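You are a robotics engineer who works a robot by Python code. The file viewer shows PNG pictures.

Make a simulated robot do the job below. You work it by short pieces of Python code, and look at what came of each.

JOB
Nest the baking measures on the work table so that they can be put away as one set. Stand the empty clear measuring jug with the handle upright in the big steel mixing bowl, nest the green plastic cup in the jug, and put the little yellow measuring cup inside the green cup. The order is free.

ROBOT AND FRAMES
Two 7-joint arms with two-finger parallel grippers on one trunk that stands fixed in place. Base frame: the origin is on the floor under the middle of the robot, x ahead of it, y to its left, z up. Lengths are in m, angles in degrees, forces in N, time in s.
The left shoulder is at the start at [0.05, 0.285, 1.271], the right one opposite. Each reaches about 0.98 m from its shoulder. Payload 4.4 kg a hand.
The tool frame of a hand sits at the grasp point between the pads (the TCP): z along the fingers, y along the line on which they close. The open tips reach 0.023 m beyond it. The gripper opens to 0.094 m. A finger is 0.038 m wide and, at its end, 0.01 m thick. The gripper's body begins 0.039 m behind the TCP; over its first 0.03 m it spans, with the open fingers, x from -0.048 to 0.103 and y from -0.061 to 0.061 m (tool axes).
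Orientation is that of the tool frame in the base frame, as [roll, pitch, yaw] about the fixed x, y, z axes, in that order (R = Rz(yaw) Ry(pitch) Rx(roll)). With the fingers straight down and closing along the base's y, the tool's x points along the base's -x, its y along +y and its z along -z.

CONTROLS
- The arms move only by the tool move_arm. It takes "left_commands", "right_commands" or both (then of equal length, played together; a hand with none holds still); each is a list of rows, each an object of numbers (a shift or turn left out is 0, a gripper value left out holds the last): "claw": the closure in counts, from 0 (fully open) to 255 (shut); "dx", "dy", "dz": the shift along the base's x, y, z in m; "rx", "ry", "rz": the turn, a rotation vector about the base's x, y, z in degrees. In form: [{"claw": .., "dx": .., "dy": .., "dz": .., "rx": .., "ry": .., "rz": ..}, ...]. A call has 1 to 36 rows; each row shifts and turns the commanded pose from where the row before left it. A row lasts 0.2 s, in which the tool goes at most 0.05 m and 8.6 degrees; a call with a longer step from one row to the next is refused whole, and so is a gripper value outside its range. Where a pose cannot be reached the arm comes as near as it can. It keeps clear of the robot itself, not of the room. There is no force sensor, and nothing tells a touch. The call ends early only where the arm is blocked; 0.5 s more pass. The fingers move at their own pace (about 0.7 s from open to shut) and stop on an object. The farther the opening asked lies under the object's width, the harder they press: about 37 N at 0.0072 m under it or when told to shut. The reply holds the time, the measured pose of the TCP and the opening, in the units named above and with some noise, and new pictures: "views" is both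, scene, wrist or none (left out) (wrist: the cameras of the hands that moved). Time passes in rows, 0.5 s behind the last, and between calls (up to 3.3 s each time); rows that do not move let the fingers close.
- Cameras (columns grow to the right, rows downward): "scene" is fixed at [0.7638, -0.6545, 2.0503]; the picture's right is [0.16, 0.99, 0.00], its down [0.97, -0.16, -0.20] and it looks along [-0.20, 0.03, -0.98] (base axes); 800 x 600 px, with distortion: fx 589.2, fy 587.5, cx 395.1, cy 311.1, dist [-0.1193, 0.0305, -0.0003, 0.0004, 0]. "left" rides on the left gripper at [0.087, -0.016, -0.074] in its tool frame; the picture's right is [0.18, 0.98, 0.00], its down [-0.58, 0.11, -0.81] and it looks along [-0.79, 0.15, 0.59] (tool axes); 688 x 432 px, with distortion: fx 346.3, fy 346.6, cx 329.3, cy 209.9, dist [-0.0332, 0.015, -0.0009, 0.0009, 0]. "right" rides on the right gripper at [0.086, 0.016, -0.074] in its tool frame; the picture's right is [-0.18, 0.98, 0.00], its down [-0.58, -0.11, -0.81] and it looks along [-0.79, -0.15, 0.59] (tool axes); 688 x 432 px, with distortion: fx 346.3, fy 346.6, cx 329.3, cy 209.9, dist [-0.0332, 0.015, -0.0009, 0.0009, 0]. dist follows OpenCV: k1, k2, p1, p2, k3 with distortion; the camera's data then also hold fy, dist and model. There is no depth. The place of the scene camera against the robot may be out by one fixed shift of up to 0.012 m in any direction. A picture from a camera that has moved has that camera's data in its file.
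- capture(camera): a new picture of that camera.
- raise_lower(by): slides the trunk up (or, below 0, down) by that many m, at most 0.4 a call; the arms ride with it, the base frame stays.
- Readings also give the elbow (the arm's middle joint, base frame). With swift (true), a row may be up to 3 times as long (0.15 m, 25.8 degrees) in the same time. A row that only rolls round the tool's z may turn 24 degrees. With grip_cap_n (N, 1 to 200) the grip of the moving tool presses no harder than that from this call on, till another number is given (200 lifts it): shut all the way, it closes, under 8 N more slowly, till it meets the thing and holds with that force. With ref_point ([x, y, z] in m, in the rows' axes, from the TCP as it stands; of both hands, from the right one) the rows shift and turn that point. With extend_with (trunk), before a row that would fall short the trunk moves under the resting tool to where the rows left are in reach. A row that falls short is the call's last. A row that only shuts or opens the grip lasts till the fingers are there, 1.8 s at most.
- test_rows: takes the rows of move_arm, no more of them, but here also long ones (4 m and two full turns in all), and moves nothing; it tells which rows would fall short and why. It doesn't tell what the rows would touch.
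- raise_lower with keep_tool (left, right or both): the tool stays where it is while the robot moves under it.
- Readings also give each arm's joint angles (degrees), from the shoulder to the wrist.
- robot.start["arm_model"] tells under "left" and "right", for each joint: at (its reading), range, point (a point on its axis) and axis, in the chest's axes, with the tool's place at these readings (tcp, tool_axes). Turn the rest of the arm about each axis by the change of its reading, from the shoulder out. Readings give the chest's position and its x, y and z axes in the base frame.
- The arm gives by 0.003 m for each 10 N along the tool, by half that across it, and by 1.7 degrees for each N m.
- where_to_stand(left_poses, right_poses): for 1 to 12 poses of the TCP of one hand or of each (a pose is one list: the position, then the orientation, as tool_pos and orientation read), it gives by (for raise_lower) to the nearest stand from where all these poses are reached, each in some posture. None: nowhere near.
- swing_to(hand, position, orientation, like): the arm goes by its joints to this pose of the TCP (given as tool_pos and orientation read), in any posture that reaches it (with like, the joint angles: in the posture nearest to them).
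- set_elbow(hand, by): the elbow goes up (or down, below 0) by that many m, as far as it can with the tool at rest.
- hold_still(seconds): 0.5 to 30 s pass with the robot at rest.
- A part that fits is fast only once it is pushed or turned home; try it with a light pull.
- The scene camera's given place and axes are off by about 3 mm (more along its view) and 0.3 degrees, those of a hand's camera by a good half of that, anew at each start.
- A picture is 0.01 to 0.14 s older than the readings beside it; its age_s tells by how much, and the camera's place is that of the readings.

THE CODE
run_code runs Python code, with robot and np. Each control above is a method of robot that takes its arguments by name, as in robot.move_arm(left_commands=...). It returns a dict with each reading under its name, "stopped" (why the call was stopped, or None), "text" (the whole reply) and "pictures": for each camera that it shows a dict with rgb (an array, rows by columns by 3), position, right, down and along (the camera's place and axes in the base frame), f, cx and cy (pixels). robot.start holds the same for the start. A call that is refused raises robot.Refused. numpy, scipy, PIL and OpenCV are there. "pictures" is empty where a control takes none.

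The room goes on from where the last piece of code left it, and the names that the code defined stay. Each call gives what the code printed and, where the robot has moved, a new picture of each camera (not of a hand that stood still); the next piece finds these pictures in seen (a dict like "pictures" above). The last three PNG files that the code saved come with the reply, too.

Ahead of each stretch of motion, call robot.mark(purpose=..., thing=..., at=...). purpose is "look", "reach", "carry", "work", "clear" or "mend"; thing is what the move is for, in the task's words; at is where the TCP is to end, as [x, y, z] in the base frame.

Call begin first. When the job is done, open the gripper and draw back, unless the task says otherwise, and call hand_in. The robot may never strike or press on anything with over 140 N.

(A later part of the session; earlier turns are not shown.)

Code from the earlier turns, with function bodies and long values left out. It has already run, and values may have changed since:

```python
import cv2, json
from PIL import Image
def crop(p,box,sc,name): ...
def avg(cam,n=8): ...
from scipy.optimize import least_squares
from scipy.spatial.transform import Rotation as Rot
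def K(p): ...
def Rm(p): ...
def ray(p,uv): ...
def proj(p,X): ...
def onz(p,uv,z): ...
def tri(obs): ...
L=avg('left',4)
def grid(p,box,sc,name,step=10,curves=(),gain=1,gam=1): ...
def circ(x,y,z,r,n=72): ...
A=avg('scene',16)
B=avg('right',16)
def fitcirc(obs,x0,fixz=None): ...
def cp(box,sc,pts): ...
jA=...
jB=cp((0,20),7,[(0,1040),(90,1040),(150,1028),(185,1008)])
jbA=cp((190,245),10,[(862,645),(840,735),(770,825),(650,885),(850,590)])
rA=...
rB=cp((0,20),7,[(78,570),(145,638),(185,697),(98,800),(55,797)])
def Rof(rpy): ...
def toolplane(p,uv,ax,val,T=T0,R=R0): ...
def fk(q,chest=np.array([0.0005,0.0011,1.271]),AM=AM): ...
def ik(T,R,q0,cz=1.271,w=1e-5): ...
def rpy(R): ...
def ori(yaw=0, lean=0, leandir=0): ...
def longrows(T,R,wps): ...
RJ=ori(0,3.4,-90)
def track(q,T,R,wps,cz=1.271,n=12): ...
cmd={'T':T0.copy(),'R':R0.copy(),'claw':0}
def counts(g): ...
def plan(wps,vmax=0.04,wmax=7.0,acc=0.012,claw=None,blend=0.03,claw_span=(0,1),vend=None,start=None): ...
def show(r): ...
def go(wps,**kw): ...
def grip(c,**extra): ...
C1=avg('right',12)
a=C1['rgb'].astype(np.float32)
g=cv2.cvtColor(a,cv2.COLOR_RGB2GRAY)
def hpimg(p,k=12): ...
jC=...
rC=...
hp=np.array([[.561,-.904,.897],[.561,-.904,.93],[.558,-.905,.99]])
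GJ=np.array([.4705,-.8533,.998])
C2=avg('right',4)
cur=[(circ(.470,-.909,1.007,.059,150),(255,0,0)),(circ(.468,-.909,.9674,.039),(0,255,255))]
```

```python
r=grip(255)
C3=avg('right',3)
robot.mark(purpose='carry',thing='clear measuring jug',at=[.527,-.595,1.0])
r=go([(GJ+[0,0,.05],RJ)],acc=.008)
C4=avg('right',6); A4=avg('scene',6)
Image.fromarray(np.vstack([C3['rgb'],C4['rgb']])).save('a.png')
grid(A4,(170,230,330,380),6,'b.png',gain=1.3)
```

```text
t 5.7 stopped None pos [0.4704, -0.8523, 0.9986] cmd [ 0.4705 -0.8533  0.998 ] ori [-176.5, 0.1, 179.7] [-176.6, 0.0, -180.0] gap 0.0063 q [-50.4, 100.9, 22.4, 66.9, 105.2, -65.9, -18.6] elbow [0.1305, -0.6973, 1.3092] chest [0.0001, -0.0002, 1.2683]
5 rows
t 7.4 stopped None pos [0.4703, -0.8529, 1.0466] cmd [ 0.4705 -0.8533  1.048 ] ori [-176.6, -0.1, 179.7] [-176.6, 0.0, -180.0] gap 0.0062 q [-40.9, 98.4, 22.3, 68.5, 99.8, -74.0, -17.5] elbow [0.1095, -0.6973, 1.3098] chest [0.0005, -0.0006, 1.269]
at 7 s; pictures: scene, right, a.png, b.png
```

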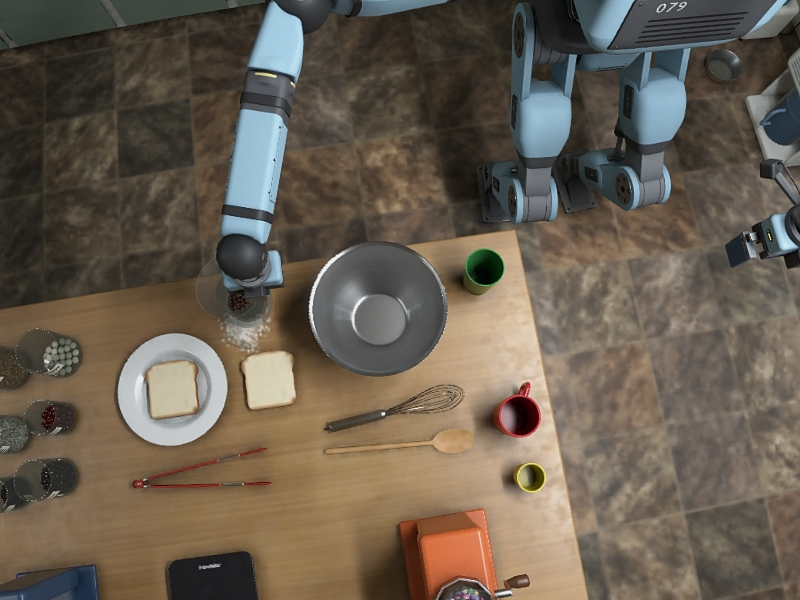

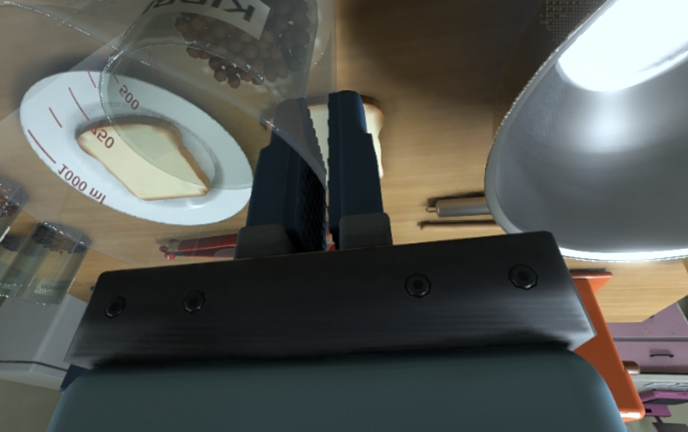

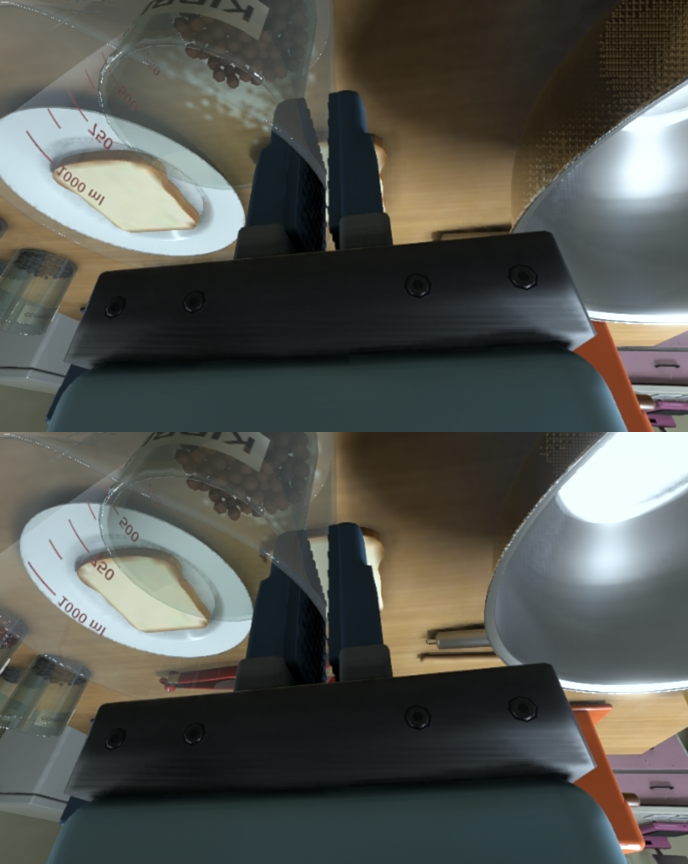

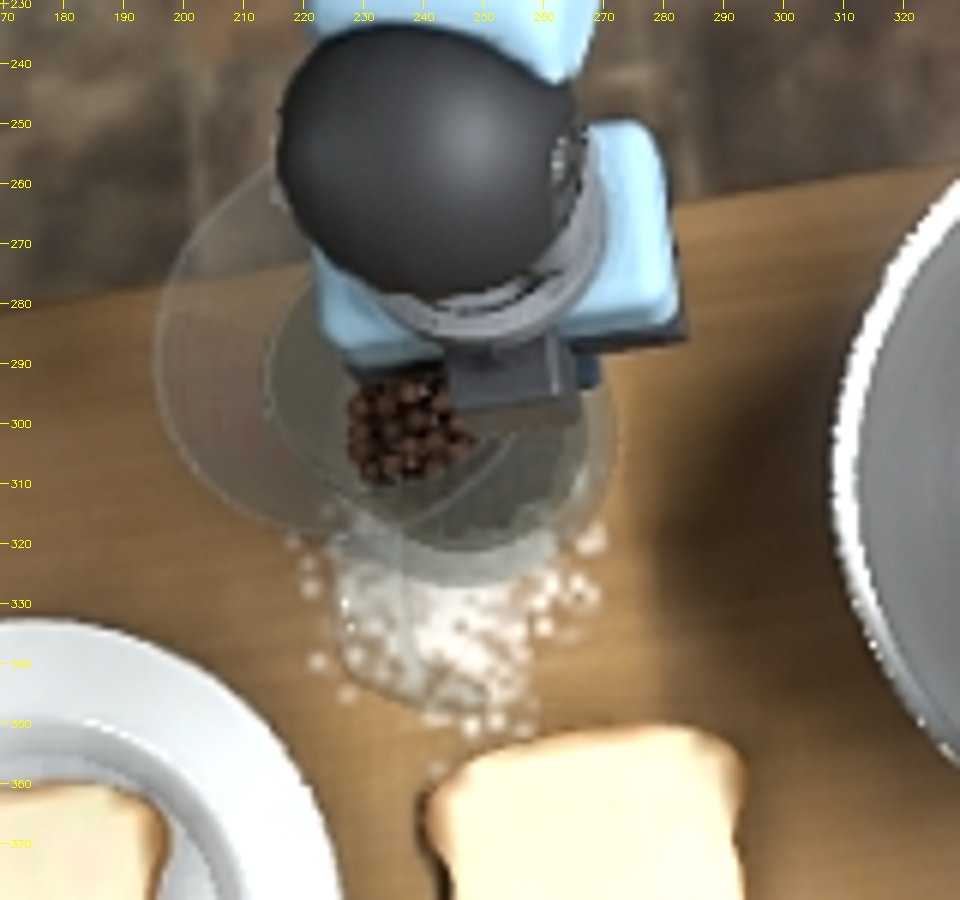

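```python
rim4=cp((170,230),6,[(155,360),(175,265),(225,200),(175,445),(235,505),(320,533)])
base4=cp((170,230),6,[(620,440),(598,515),(545,565),(470,587),(612,385)])
def fitxy(obs,z,r,x0):
    def res(q):
        out=[]
        for p,uv in obs:
            X=onz(p,uv,z); out+=list(np.hypot(X[:,0]-q[0],X[:,1]-q[1])-r)
        return out
    s=least_squares(res,x0); return s.x.round(4),np.round(s.fun,4)
print('rim now',fitxy([(A4,rim4)],1.0545,.059,[.47,-.91]),'before',fitxy([(A,jA)],1.007,.059,[.47,-.91]))
print('base now',fitxy([(A4,base4)],.910,.0506,[.47,-.91]),'before',fitxy([(A,jbA)],.862,.0506,[.47,-.91]))
print('handle',onz(A4,cp((170,230),6,[(475,700)]),.896+.047),onz(A,[(255.5,350.5)],.896))
grid(A4,(180,245,290,360),8,'a.png',gain=1.3,curves=[(circ(.470,-.909,1.0545,.059),(255,0,0)),(circ(.4695,-.909,.910,.0506),(0,255,0)),(circ(.468,-.909,1.015,.039),(0,255,255))])
```

```text
rim now (array([ 0.4678, -0.9048]), array([-0.0004, -0.0001, -0.0001,  0.0007, -0.    , -0.0005])) before (array([ 0.4724, -0.9063]), array([ 0.0001,  0.0006, -0.0012, -0.    , -0.0015, -0.0001,  0.0003,
       -0.0011, -0.0009, -0.0005,  0.0004, -0.0002, -0.0007]))
base now (array([ 0.466 , -0.9044]), array([-0.0002,  0.0005,  0.    , -0.0004, -0.0002])) before (array([ 0.4689, -0.9095]), array([ 0.0007,  0.0003, -0.0004,  0.0001, -0.0007]))
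handle [[ 0.55982281 -0.90510151  0.943     ]] [[ 0.5619881  -0.90310528  0.896     ]]
at 7 s; pictures: a.png
```

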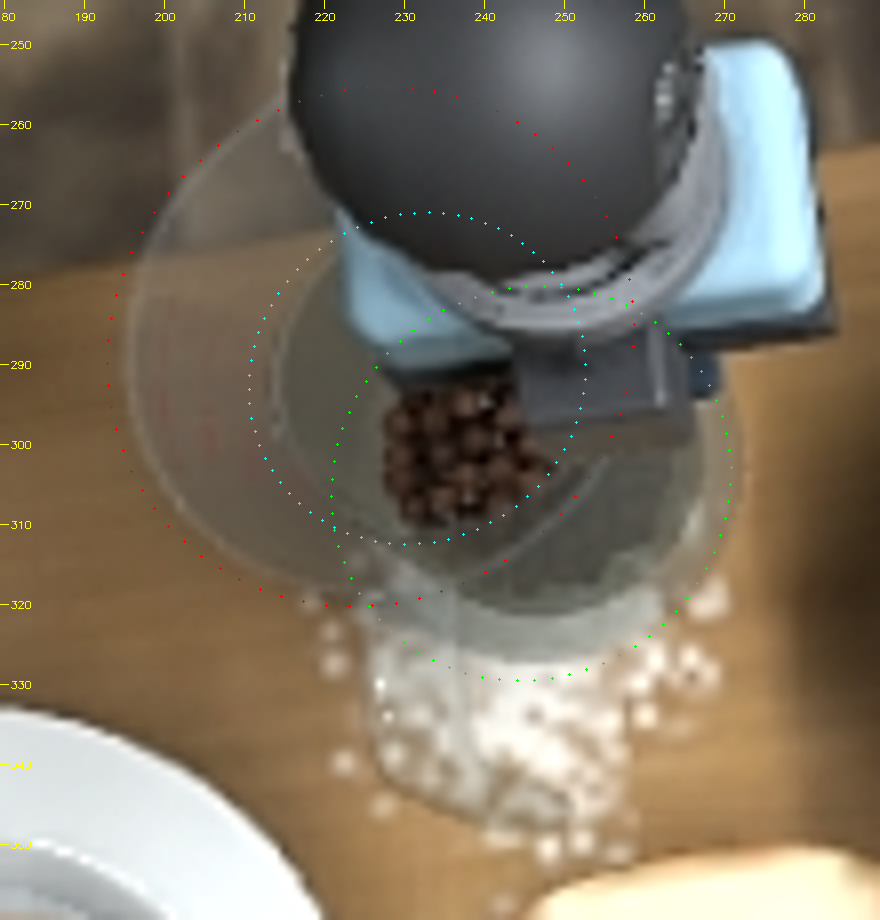

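```python
RJ2=ori(0,4.5,-90)
PJ=np.array([.5308,-.5965,1.0005])
robot.mark(purpose='carry',thing='clear measuring jug',at=list(PJ))
r=go([((.4705,-.8533,1.155),RJ2),((PJ[0],PJ[1],1.155),RJ2),(PJ+[0,0,.022],RJ2)],vmax=.035,acc=.009,vend=.007,blend=.055)
C5=avg('right',6); A5=avg('scene',8)
grid(A5,(300,235,460,385),7,'a.png',gain=1.4,curves=[(circ(.5298,-.6505,.8624,.0546),(255,0,0)),(circ(.5263,-.6505,.884,.0506),(0,255,0))])
```

```text
19 rows
t 11.5 stopped None pos [0.5292, -0.5953, 1.0207] cmd [ 0.5308 -0.5965  1.0225] ori [-175.5, 0.0, -180.0] [-175.5, 0.0, 180.0] gap 0.0062 q [-50.4, 110.3, 27.0, 97.4, 95.8, -65.2, 20.1] elbow [0.1797, -0.6761, 1.3555] chest [0.0007, 0.0006, 1.271]
at 12 s; pictures: scene, right, a.png
```

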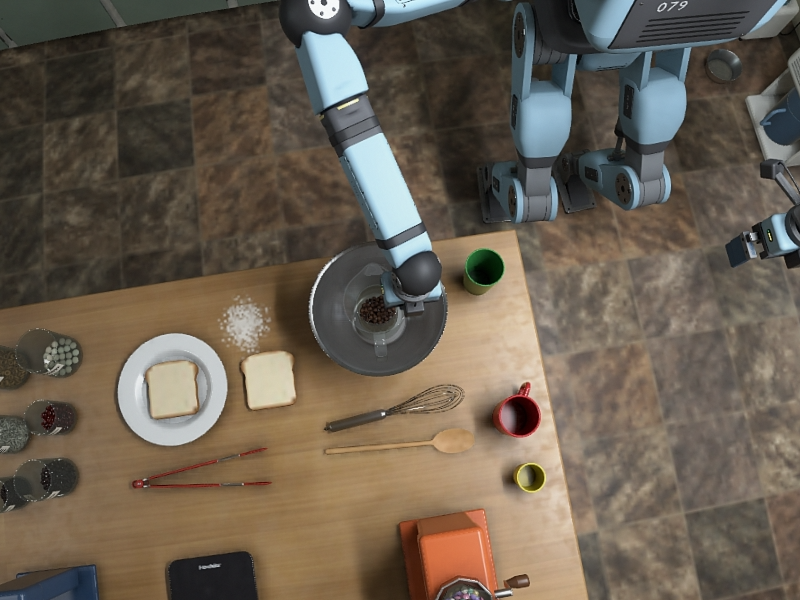

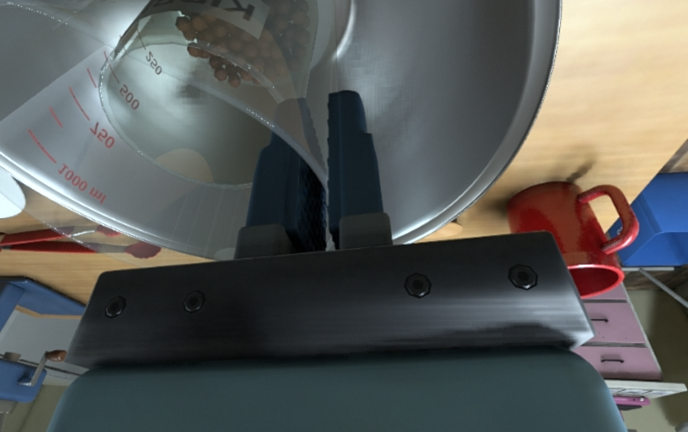

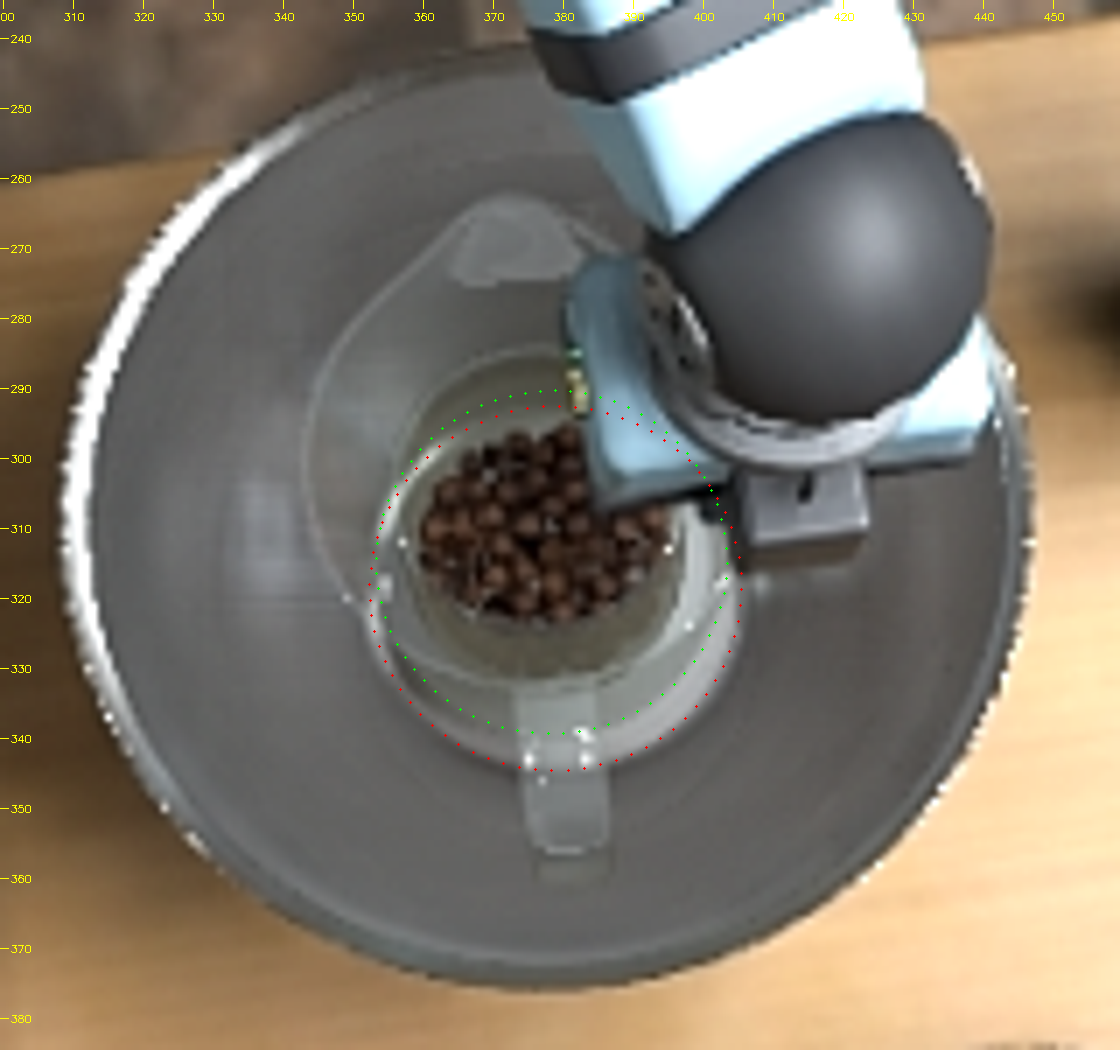

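```python
PJ=np.array([.5318,-.5968,1.0005])
robot.mark(purpose='carry',thing='clear measuring jug',at=list(PJ))
r=go([(PJ,RJ2)],acc=.005,vend=.003)
C6=avg('right',6); A6=avg('scene',8)
Image.fromarray(np.vstack([C5['rgb'],C6['rgb']])).save('b.png')
grid(A6,(300,235,460,385),7,'a.png',gain=1.4,curves=[(circ(.5298,-.6505,.8624,.0546),(255,0,0)),(circ(.5309,-.65,.9842,.1301,150),(0,255,0))])
```

```text
5 rows
t 12.8 stopped None pos [0.5304, -0.5942, 1.0058] cmd [ 0.5318 -0.5968  1.0005] ori [-174.7, 0.5, 179.8] [-175.5, 0.0, 180.0] gap 0.0062 q [-52.7, 111.5, 26.6, 97.0, 95.0, -62.6, 21.4] elbow [0.1896, -0.6748, 1.3587] chest [-0.0009, 0.0009, 1.2715]
at 13 s; pictures: scene, right, b.png, a.png
```

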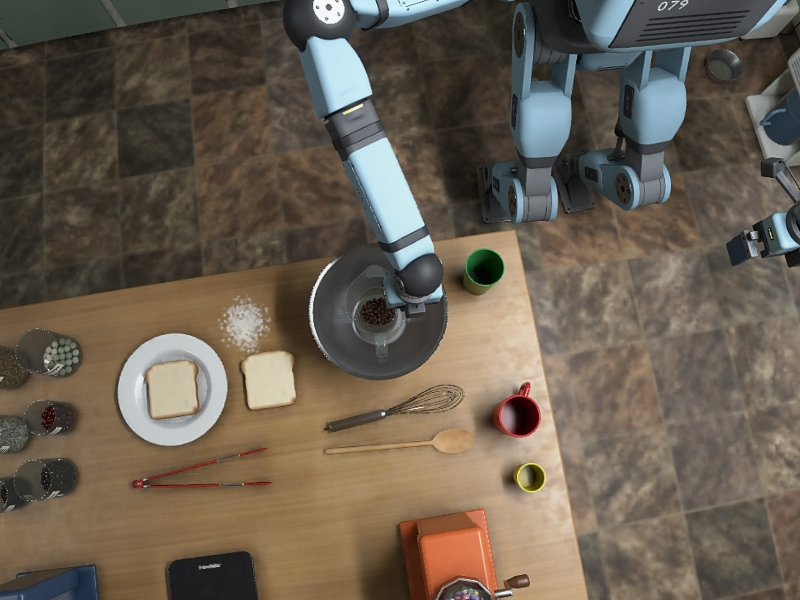

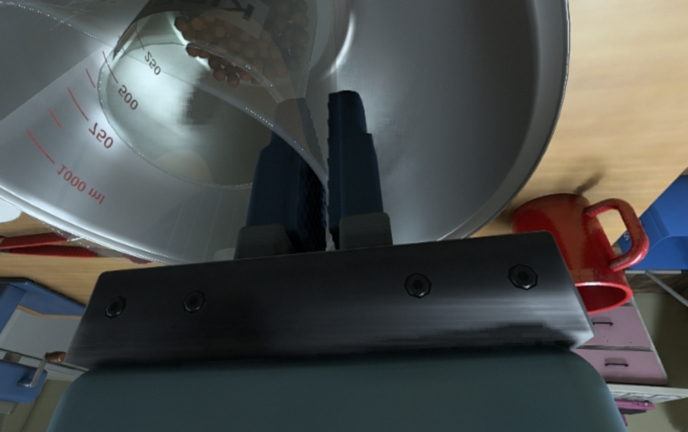

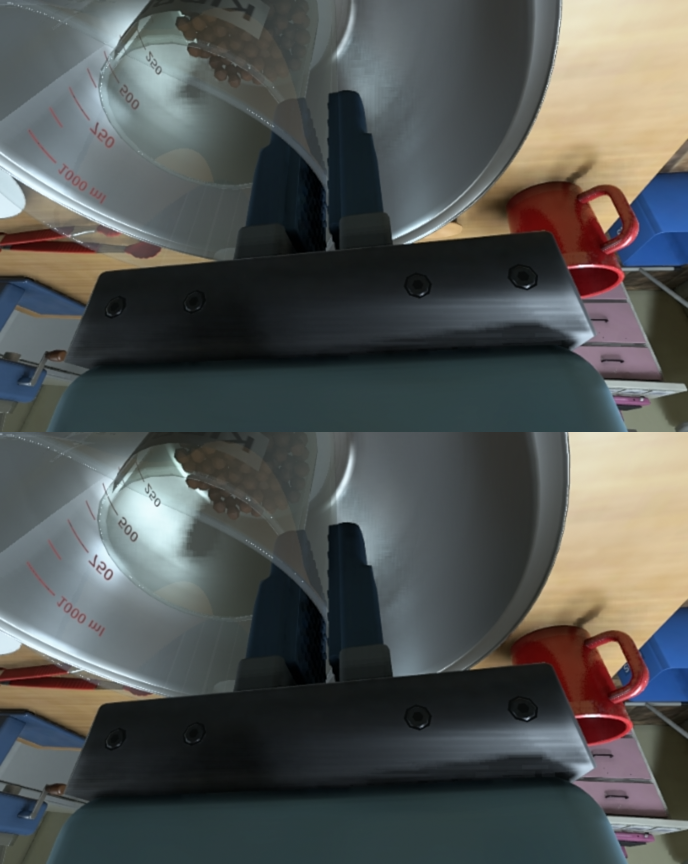

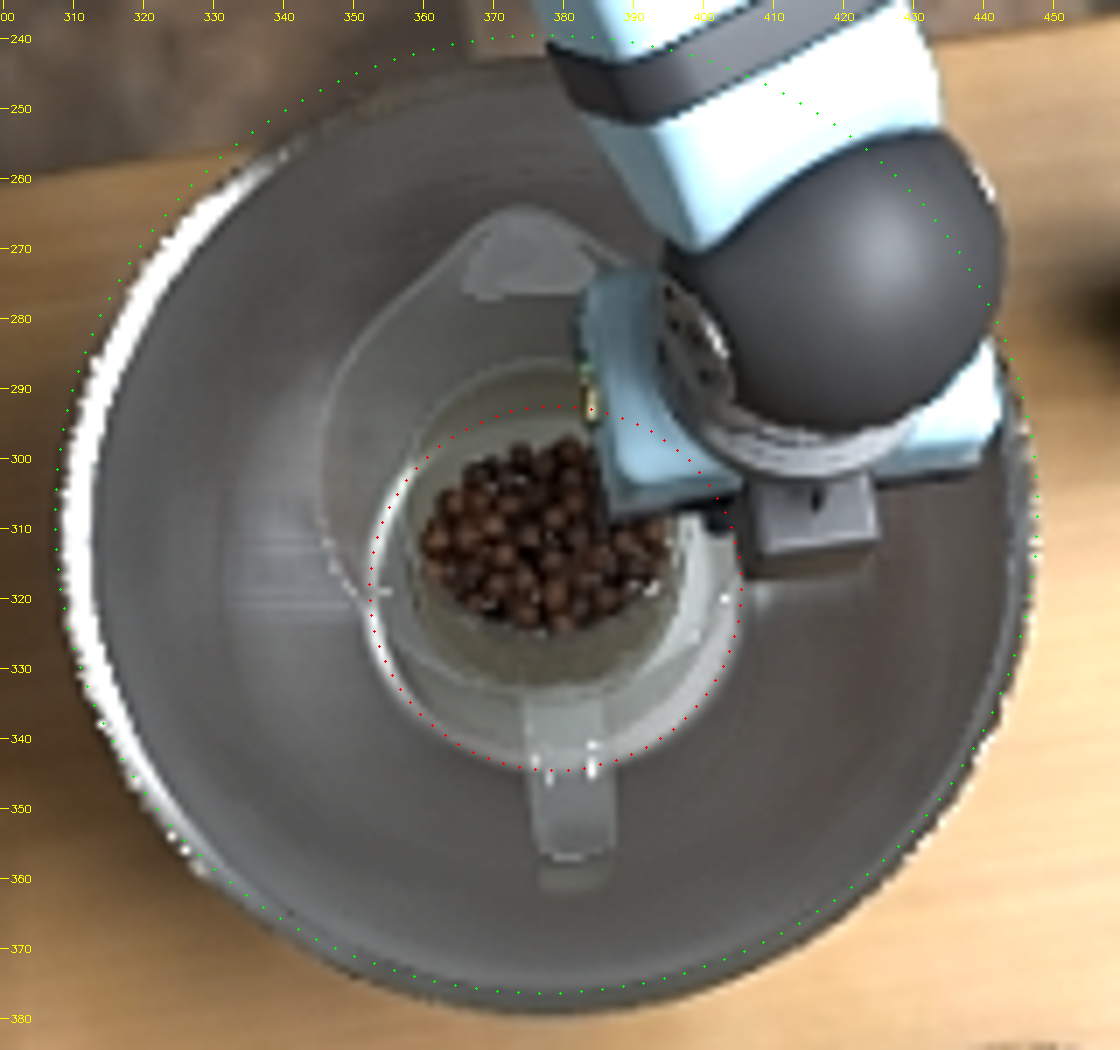

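```python
RJ3=Rot.from_euler('y',-1.6,degrees=True).as_matrix()@RJ2
PJ=np.array([.5255,-.5968,1.004])
robot.mark(purpose='mend',thing='clear measuring jug',at=list(PJ))
r=go([((.5275,-.5968,1.011),RJ3),(PJ,RJ3)],acc=.004,vend=.002,vmax=.006,blend=.002)
C7=avg('right',6); A7=avg('scene',8)
grid(A7,(300,235,460,385),7,'a.png',gain=1.4,curves=[(circ(.5298,-.6505,.8624,.0546),(255,0,0)),(circ(.5309,-.65,.9842,.1301,150),(0,255,0))])
grid(A,(300,235,460,385),7,'b.png',gain=1.4,curves=[(circ(.5298,-.6505,.8624,.0546),(255,0,0)),(circ(.5309,-.65,.9842,.1301,150),(0,255,0))])
```

```text
6 rows
t 14.3 stopped None pos [0.5252, -0.5962, 1.0046] cmd [ 0.5255 -0.5968  1.004 ] ori [-175.4, 1.8, 179.7] [-175.5, 1.6, -180.0] gap 0.0062 q [-51.3, 109.5, 26.0, 98.5, 93.6, -62.1, 21.8] elbow [0.1794, -0.6779, 1.3498] chest [-0.0004, -0.0002, 1.2709]
at 14 s; pictures: scene, right, a.png, b.png
```

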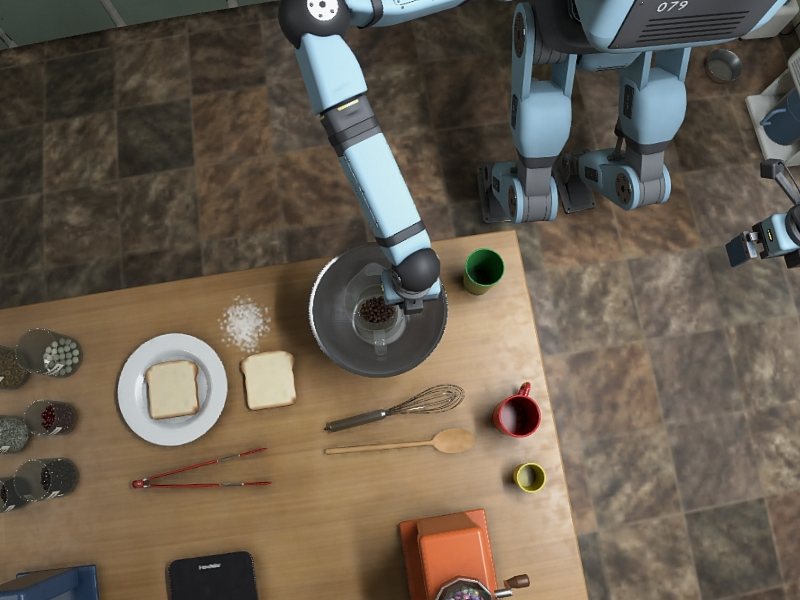

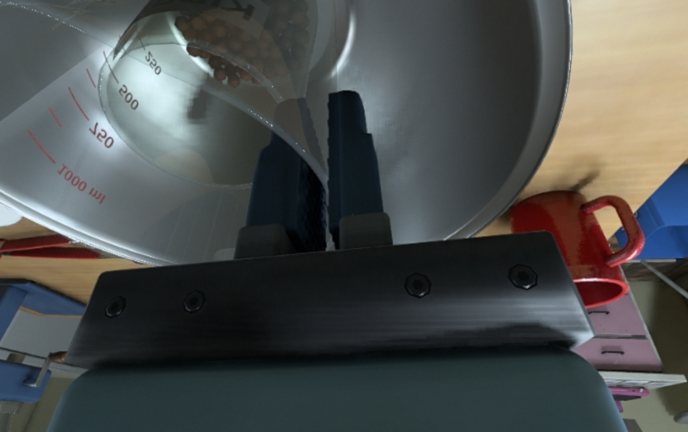

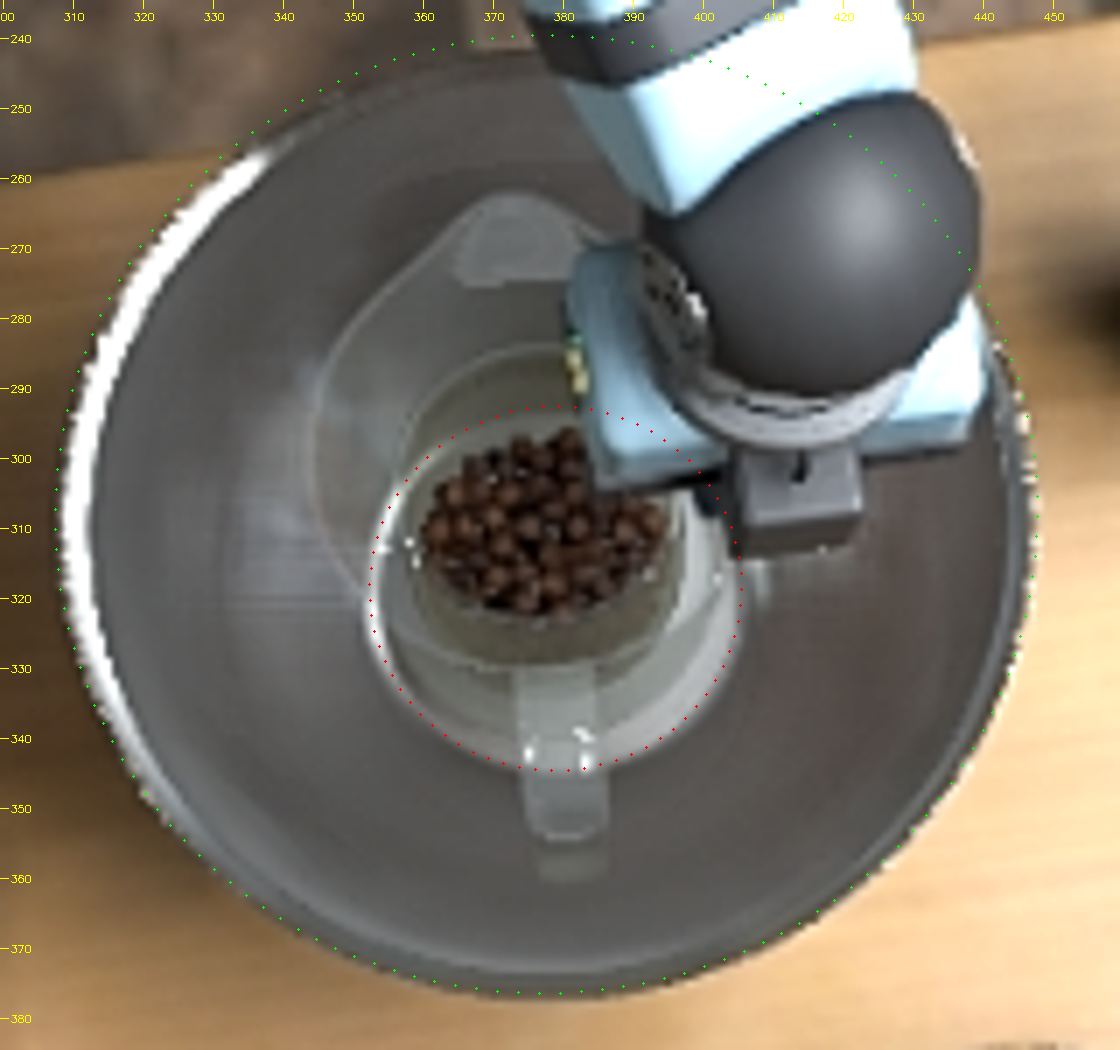

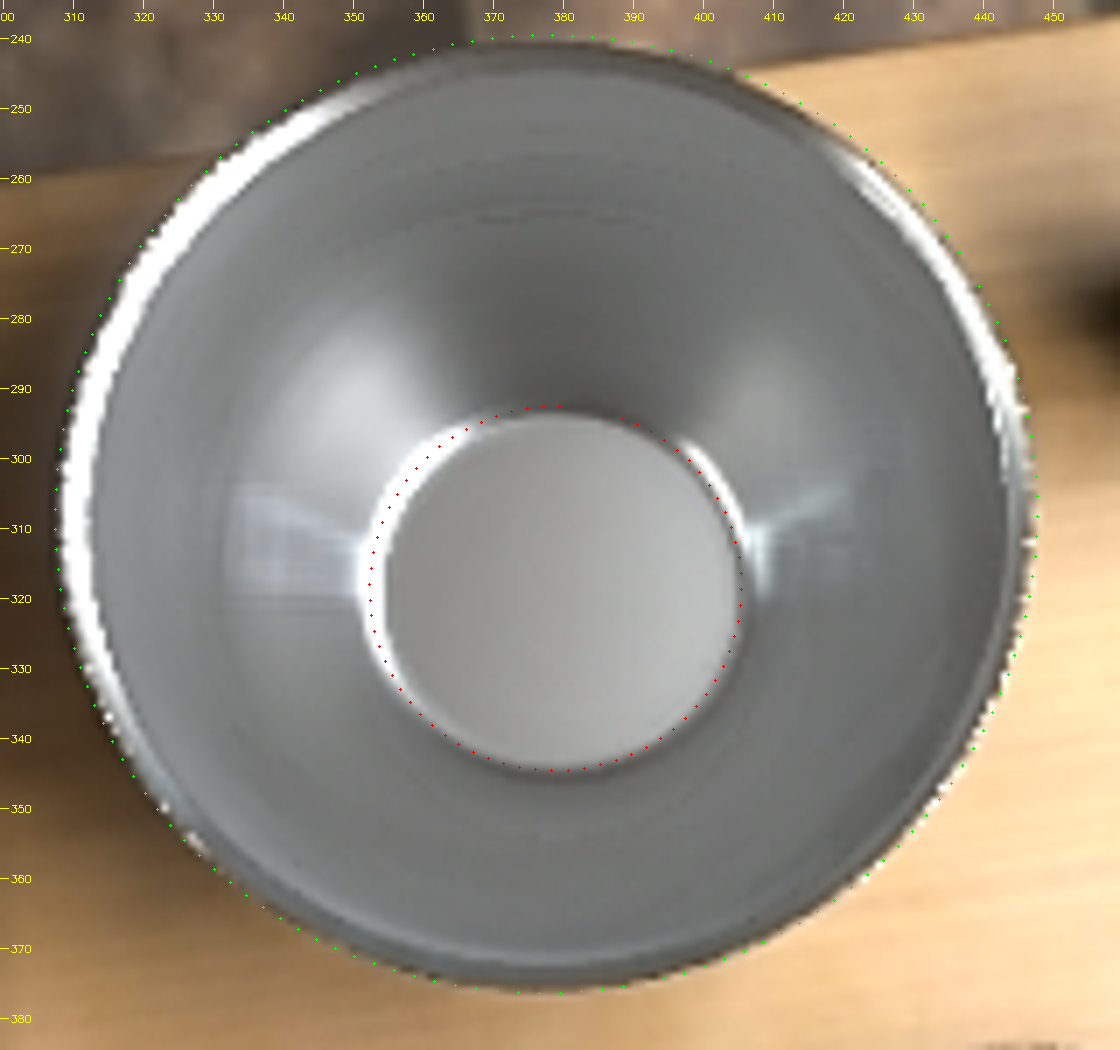

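```python
robot.mark(purpose='clear',thing='clear measuring jug',at=list(PJ))
r=robot.move_arm(right_commands=[dict(claw=236),dict(claw=215),dict(claw=counts(.026))]); cmd['claw']=counts(.026); show(r)
C8=avg('right',8); A8=avg('scene',12)
grid(A8,(300,235,460,385),7,'a.png',gain=1.4,curves=[(circ(.5309,-.65,.9842,.1301,150),(0,255,0))])
grid(C8,(0,0,400,280),3,'b.png',step=20)
```

```text
t 15.4 stopped None pos [0.5251, -0.5964, 1.0043] cmd [ 0.5255 -0.5968  1.004 ] ori [-175.4, 1.9, 179.9] [-175.5, 1.6, -180.0] gap 0.0262 q [-51.2, 109.5, 26.0, 98.6, 93.5, -61.9, 21.7] elbow [0.1794, -0.6779, 1.3498] chest [-0.0005, -0.0001, 1.2708]
at 15 s; pictures: scene, right, a.png, b.png
```

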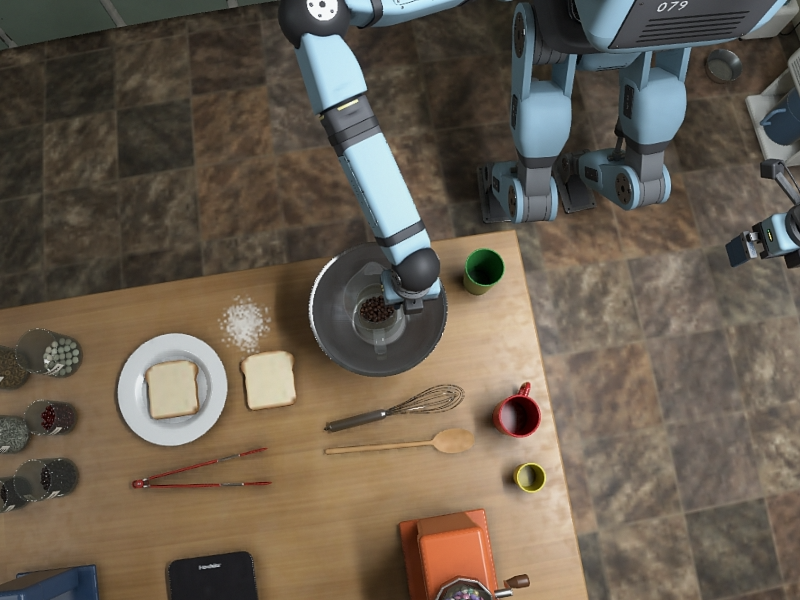

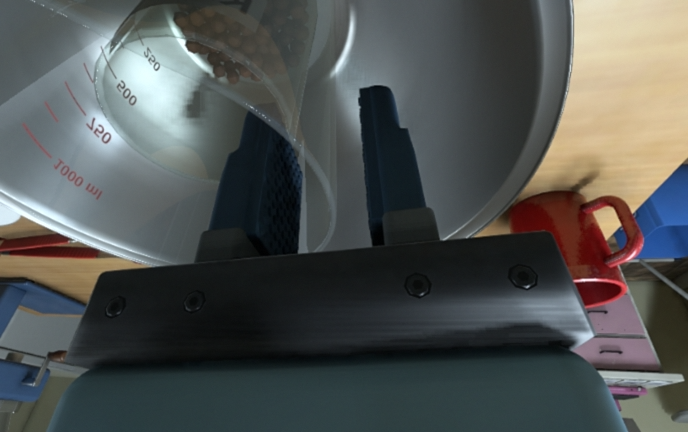

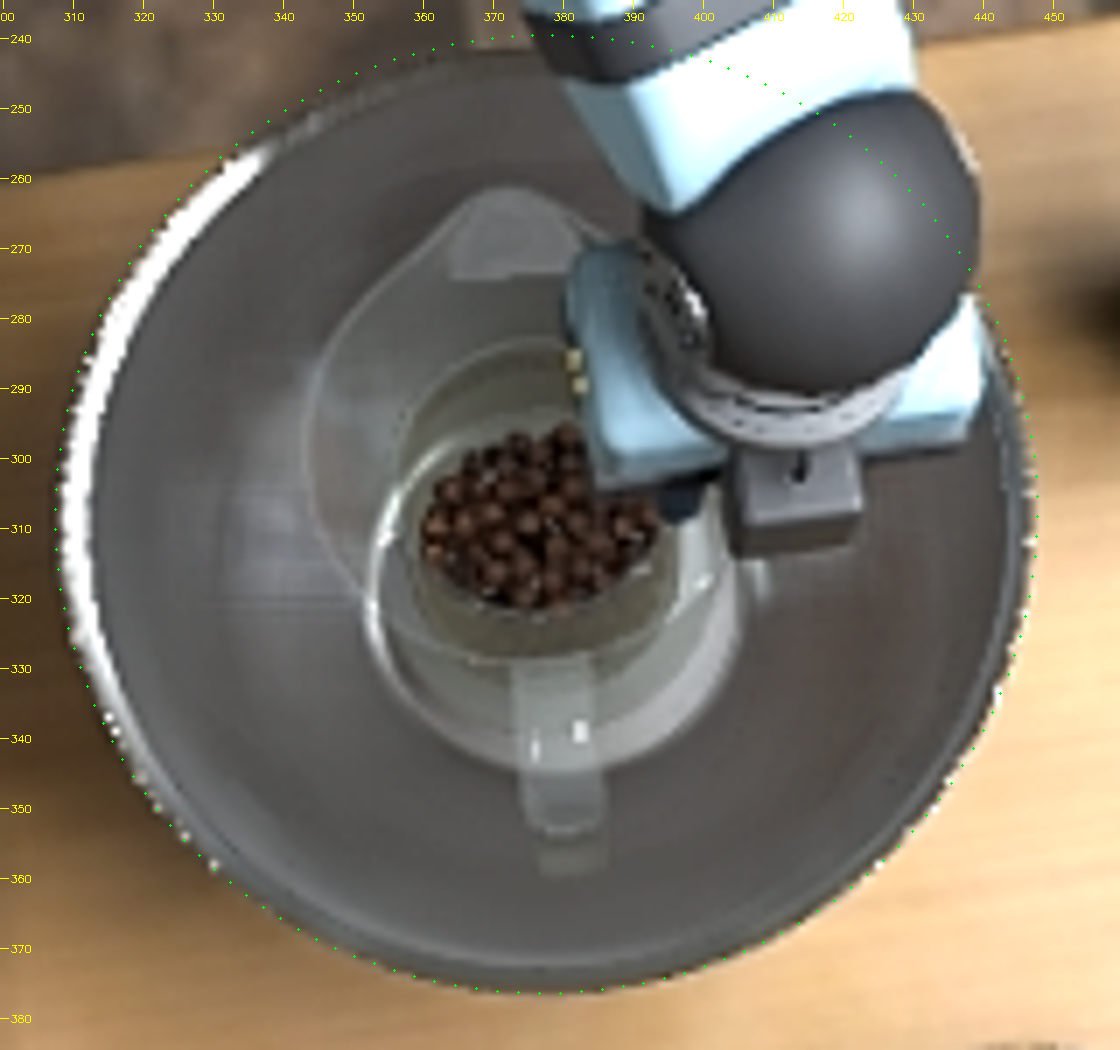

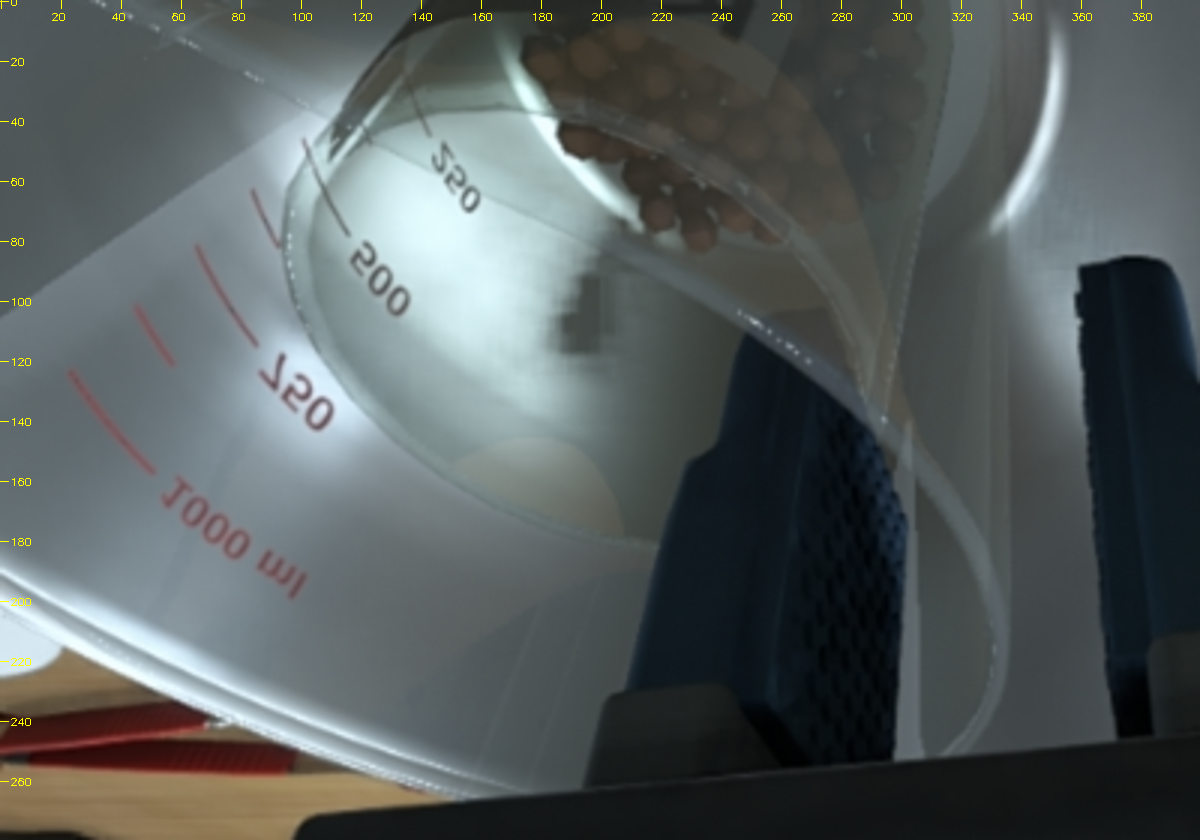

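```python
def circ3(c,r,tx=0,ty=0,n=90):
    # axis leans tx deg toward +x, ty toward +y
    ax=np.array([np.tan(np.radians(tx)),np.tan(np.radians(ty)),1]); ax/=np.linalg.norm(ax)
    u=np.cross([0,1,0],ax); u/=np.linalg.norm(u); v=np.cross(ax,u); t=np.linspace(0,2*np.pi,n,endpoint=False)
    return np.array(c)+r*(np.outer(np.cos(t),u)+np.outer(np.sin(t),v))
def fit3(obs,x0,fix={}):
    x0=np.array(x0,float); free=[i for i in range(6) if i not in fix]
    for k,v in fix.items(): x0[k]=v
    def res(f):
        q=x0.copy(); q[free]=f; ax=np.array([np.tan(np.radians(q[4])),np.tan(np.radians(q[5])),1]); ax/=np.linalg.norm(ax); out=[]
        for p,uv in obs:
            d=ray(p,uv); o=np.array(p['position']); t=((q[:3]-o)@ax)/(d@ax); X=o+d*t[:,None]
            out+=list((np.linalg.norm(X-q[:3],axis=1)-q[3])*1000)
        return out
    s=least_squares(res,x0[free],x_scale=np.array([1,1,1,1,1000,1000.])[free]); q=x0.copy(); q[free]=s.x
    return q.round(4),round(float(np.sqrt(np.mean(s.fun**2))),2)
r8C=cp((0,0),3,[(282,230),(295,175),(345,130),(430,107),(510,102),(620,115),(740,175),(830,265),(880,380),(300,325),(370,420),(470,492),(570,537),(650,550)])
r8A=cp((300,235),7,[(393,460),(410,400),(465,355),(535,337),(415,545),(470,600),(540,615),(610,598),(655,555)])
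print('jar',fit3([(C8,r8C),(A8,r8A)],[.52,-.65,.972,.039,-2.5,0],{4:-2.5,5:0}),fit3([(C8,r8C),(A8,r8A)],[.52,-.65,.972,.039,-2.5,0]))
j8C=cp((0,0),3,[(1010,640),(1000,710),(965,755),(985,535),(925,450),(800,345),(650,245)])
j8A=cp((300,235),7,[(302,460),(320,370),(365,310),(330,560),(400,628),(480,660),(600,652),(680,600)])
print('jug',fit3([(C8,j8C),(A8,j8A)],[.52,-.65,1.01,.059,-2.5,0],{4:-2.5,5:0}),fit3([(C8,j8C),(A8,j8A)],[.52,-.65,1.01,.059,-2.5,0]))
print('jug base',fitxy([(A8,cp((300,235),7,[(405,680),(450,725),(500,745),(620,733),(680,685),(715,620)]))],.867,.0506,[.52,-.65]))
```

```text
jar (array([ 0.5202, -0.6514,  0.9721,  0.0386, -2.5   ,  0.    ]), 0.8) (array([ 0.5203, -0.6511,  0.9721,  0.0386, -0.0816,  1.9116]), 0.48)
jug (array([ 0.521 , -0.6517,  1.0114,  0.0586, -2.5   ,  0.    ]), 0.83) (array([ 0.5211, -0.652 ,  1.011 ,  0.0586, -4.3128, -0.9734]), 0.75)
jug base (array([ 0.5282, -0.6532]), array([-0.0002,  0.0004, -0.    , -0.0002, -0.0003,  0.0004]))
at 15 s; pictures: none, as the robot has not moved
```

```python
RK=ori(0,2.5,0)
GK=np.array([.5203,-.6513,.9775])
robot.mark(purpose='reach',thing='jar standing in the jug',at=list(GK))
r=go([((.5235,-.5935,1.058),RJ3),((.5168,-.6513,1.058),RK),(GK,RK)],vmax=.025,acc=.009,vend=.005,blend=.024)
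C9=avg('right',6); A9=avg('scene',4)
grid(C9,(100,0,560,280),2,'a.png',step=20,curves=[(circ3((.5203,-.6513,.972),.0386,-2.5),(0,255,255)),(circ3((.521,-.652,1.011),.0586,-2.8),(255,0,0))],gain=1.3)
```

```text
12 rows
t 18.3 stopped None pos [0.518, -0.6514, 0.9761] cmd [ 0.5203 -0.6513  0.9775] ori [179.8, 2.6, 179.8] [180.0, 2.5, 180.0] gap 0.0262 q [-52.3, 107.1, 23.0, 90.9, 101.0, -57.2, 9.1] elbow [0.1657, -0.6849, 1.334] chest [-0.0007, -0.0001, 1.2713]
at 18 s; pictures: scene, right, a.png
```

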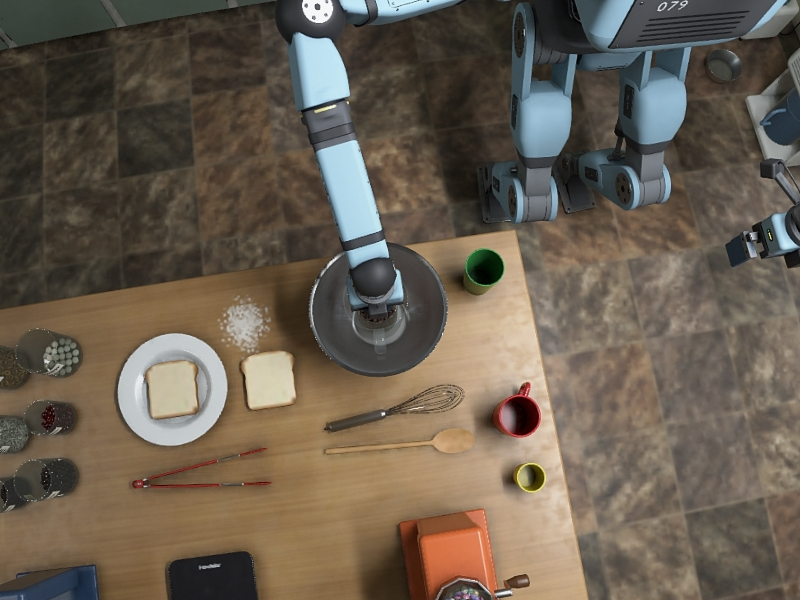

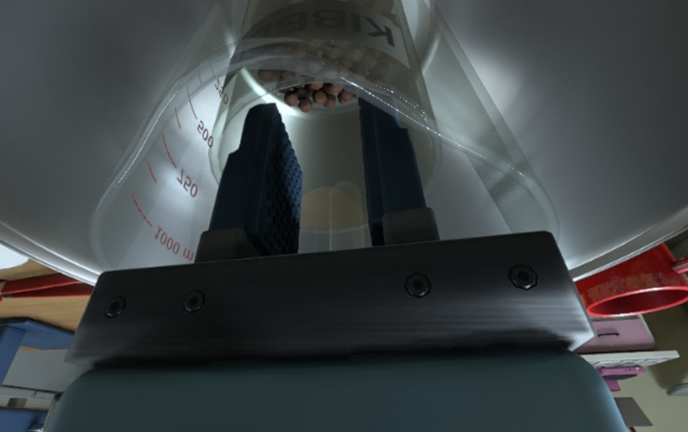

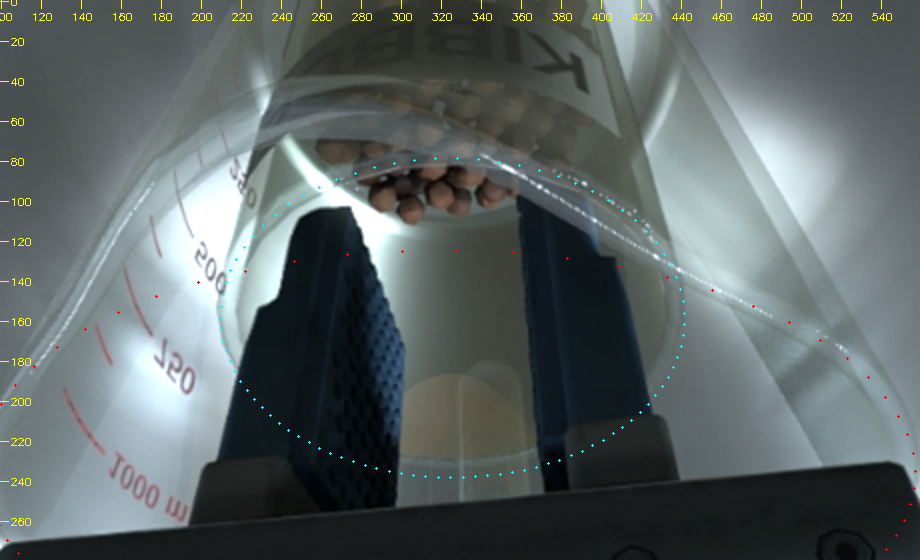

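```python
robot.mark(purpose='reach',thing='jar standing in the jug',at=list(GK))
r=robot.move_arm(right_commands=[dict(claw=counts(.036)),dict(claw=counts(.043)),dict(claw=counts(.050))]); cmd['claw']=counts(.050); show(r)
C10=avg('right',6)
grid(C10,(100,0,560,280),2,'a.png',step=20,gain=1.3)
```

```text
t 24.0 stopped None pos [0.5181, -0.6514, 0.9759] cmd [ 0.5203 -0.6513  0.9775] ori [179.8, 2.6, 179.8] [180.0, 2.5, 180.0] gap 0.0441 q [-52.3, 107.1, 23.1, 90.9, 101.1, -57.3, 9.0] elbow [0.1657, -0.6849, 1.334] chest [-0.0005, -0.0001, 1.2712]
at 24 s; pictures: scene, right, a.png
```

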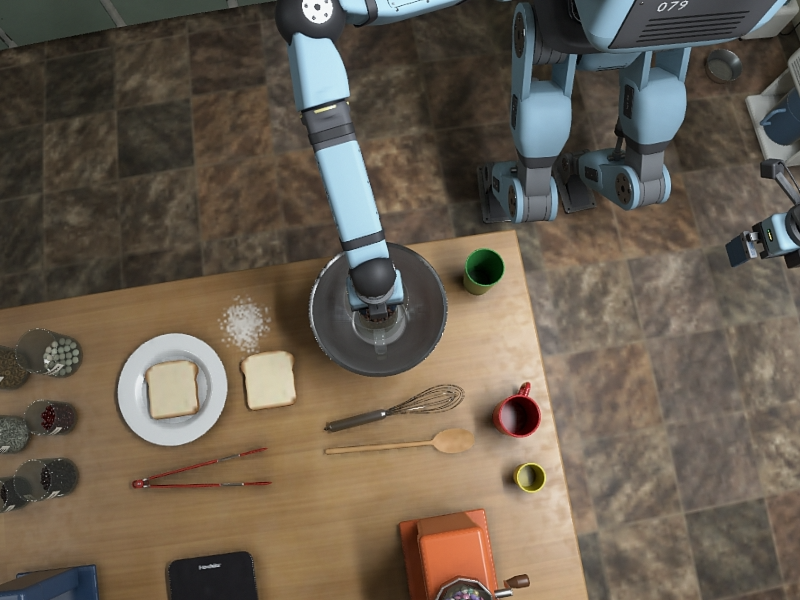

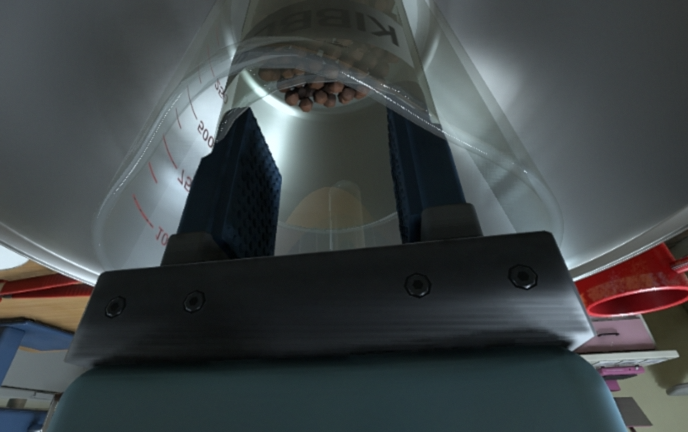

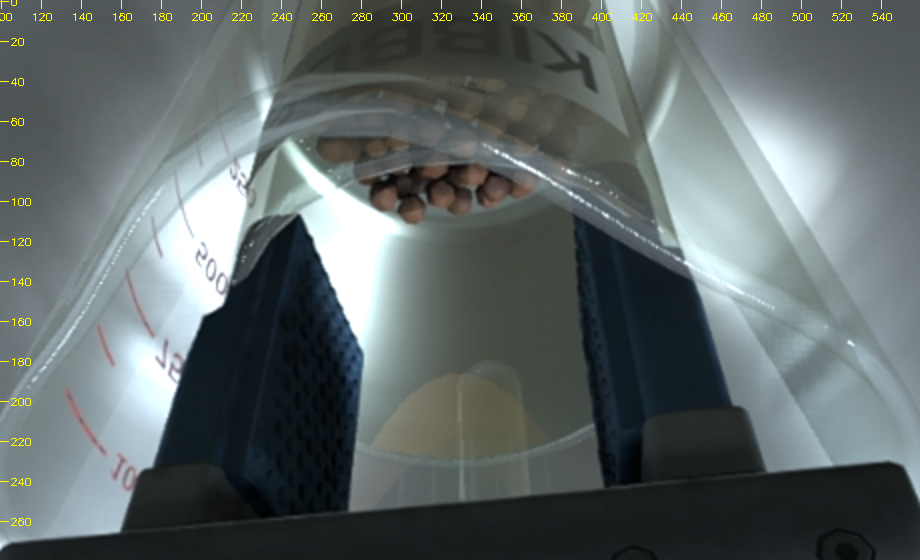

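```python
robot.mark(purpose='carry',thing='jar standing in the jug',at=[.468,-.909,.970])
r=go([(GK+[0,0,.03],RK)],acc=.006)
C11=avg('right',6)
Image.fromarray(np.vstack([C10['rgb'][:260,100:560],C11['rgb'][:260,100:560]])).resize((920,1040),Image.BICUBIC).save('a.png')
```

```text
5 rows
t 25.5 stopped None pos [0.5193, -0.6495, 1.0053] cmd [ 0.5203 -0.6513  1.0075] ori [179.9, 2.6, 179.9] [180.0, 2.5, 180.0] gap 0.0441 q [-47.5, 105.6, 22.7, 92.1, 100.3, -61.6, 9.2] elbow [0.1529, -0.6867, 1.3381] chest [-0.0003, -0.0003, 1.2712]
at 25 s; pictures: scene, right, a.png
```

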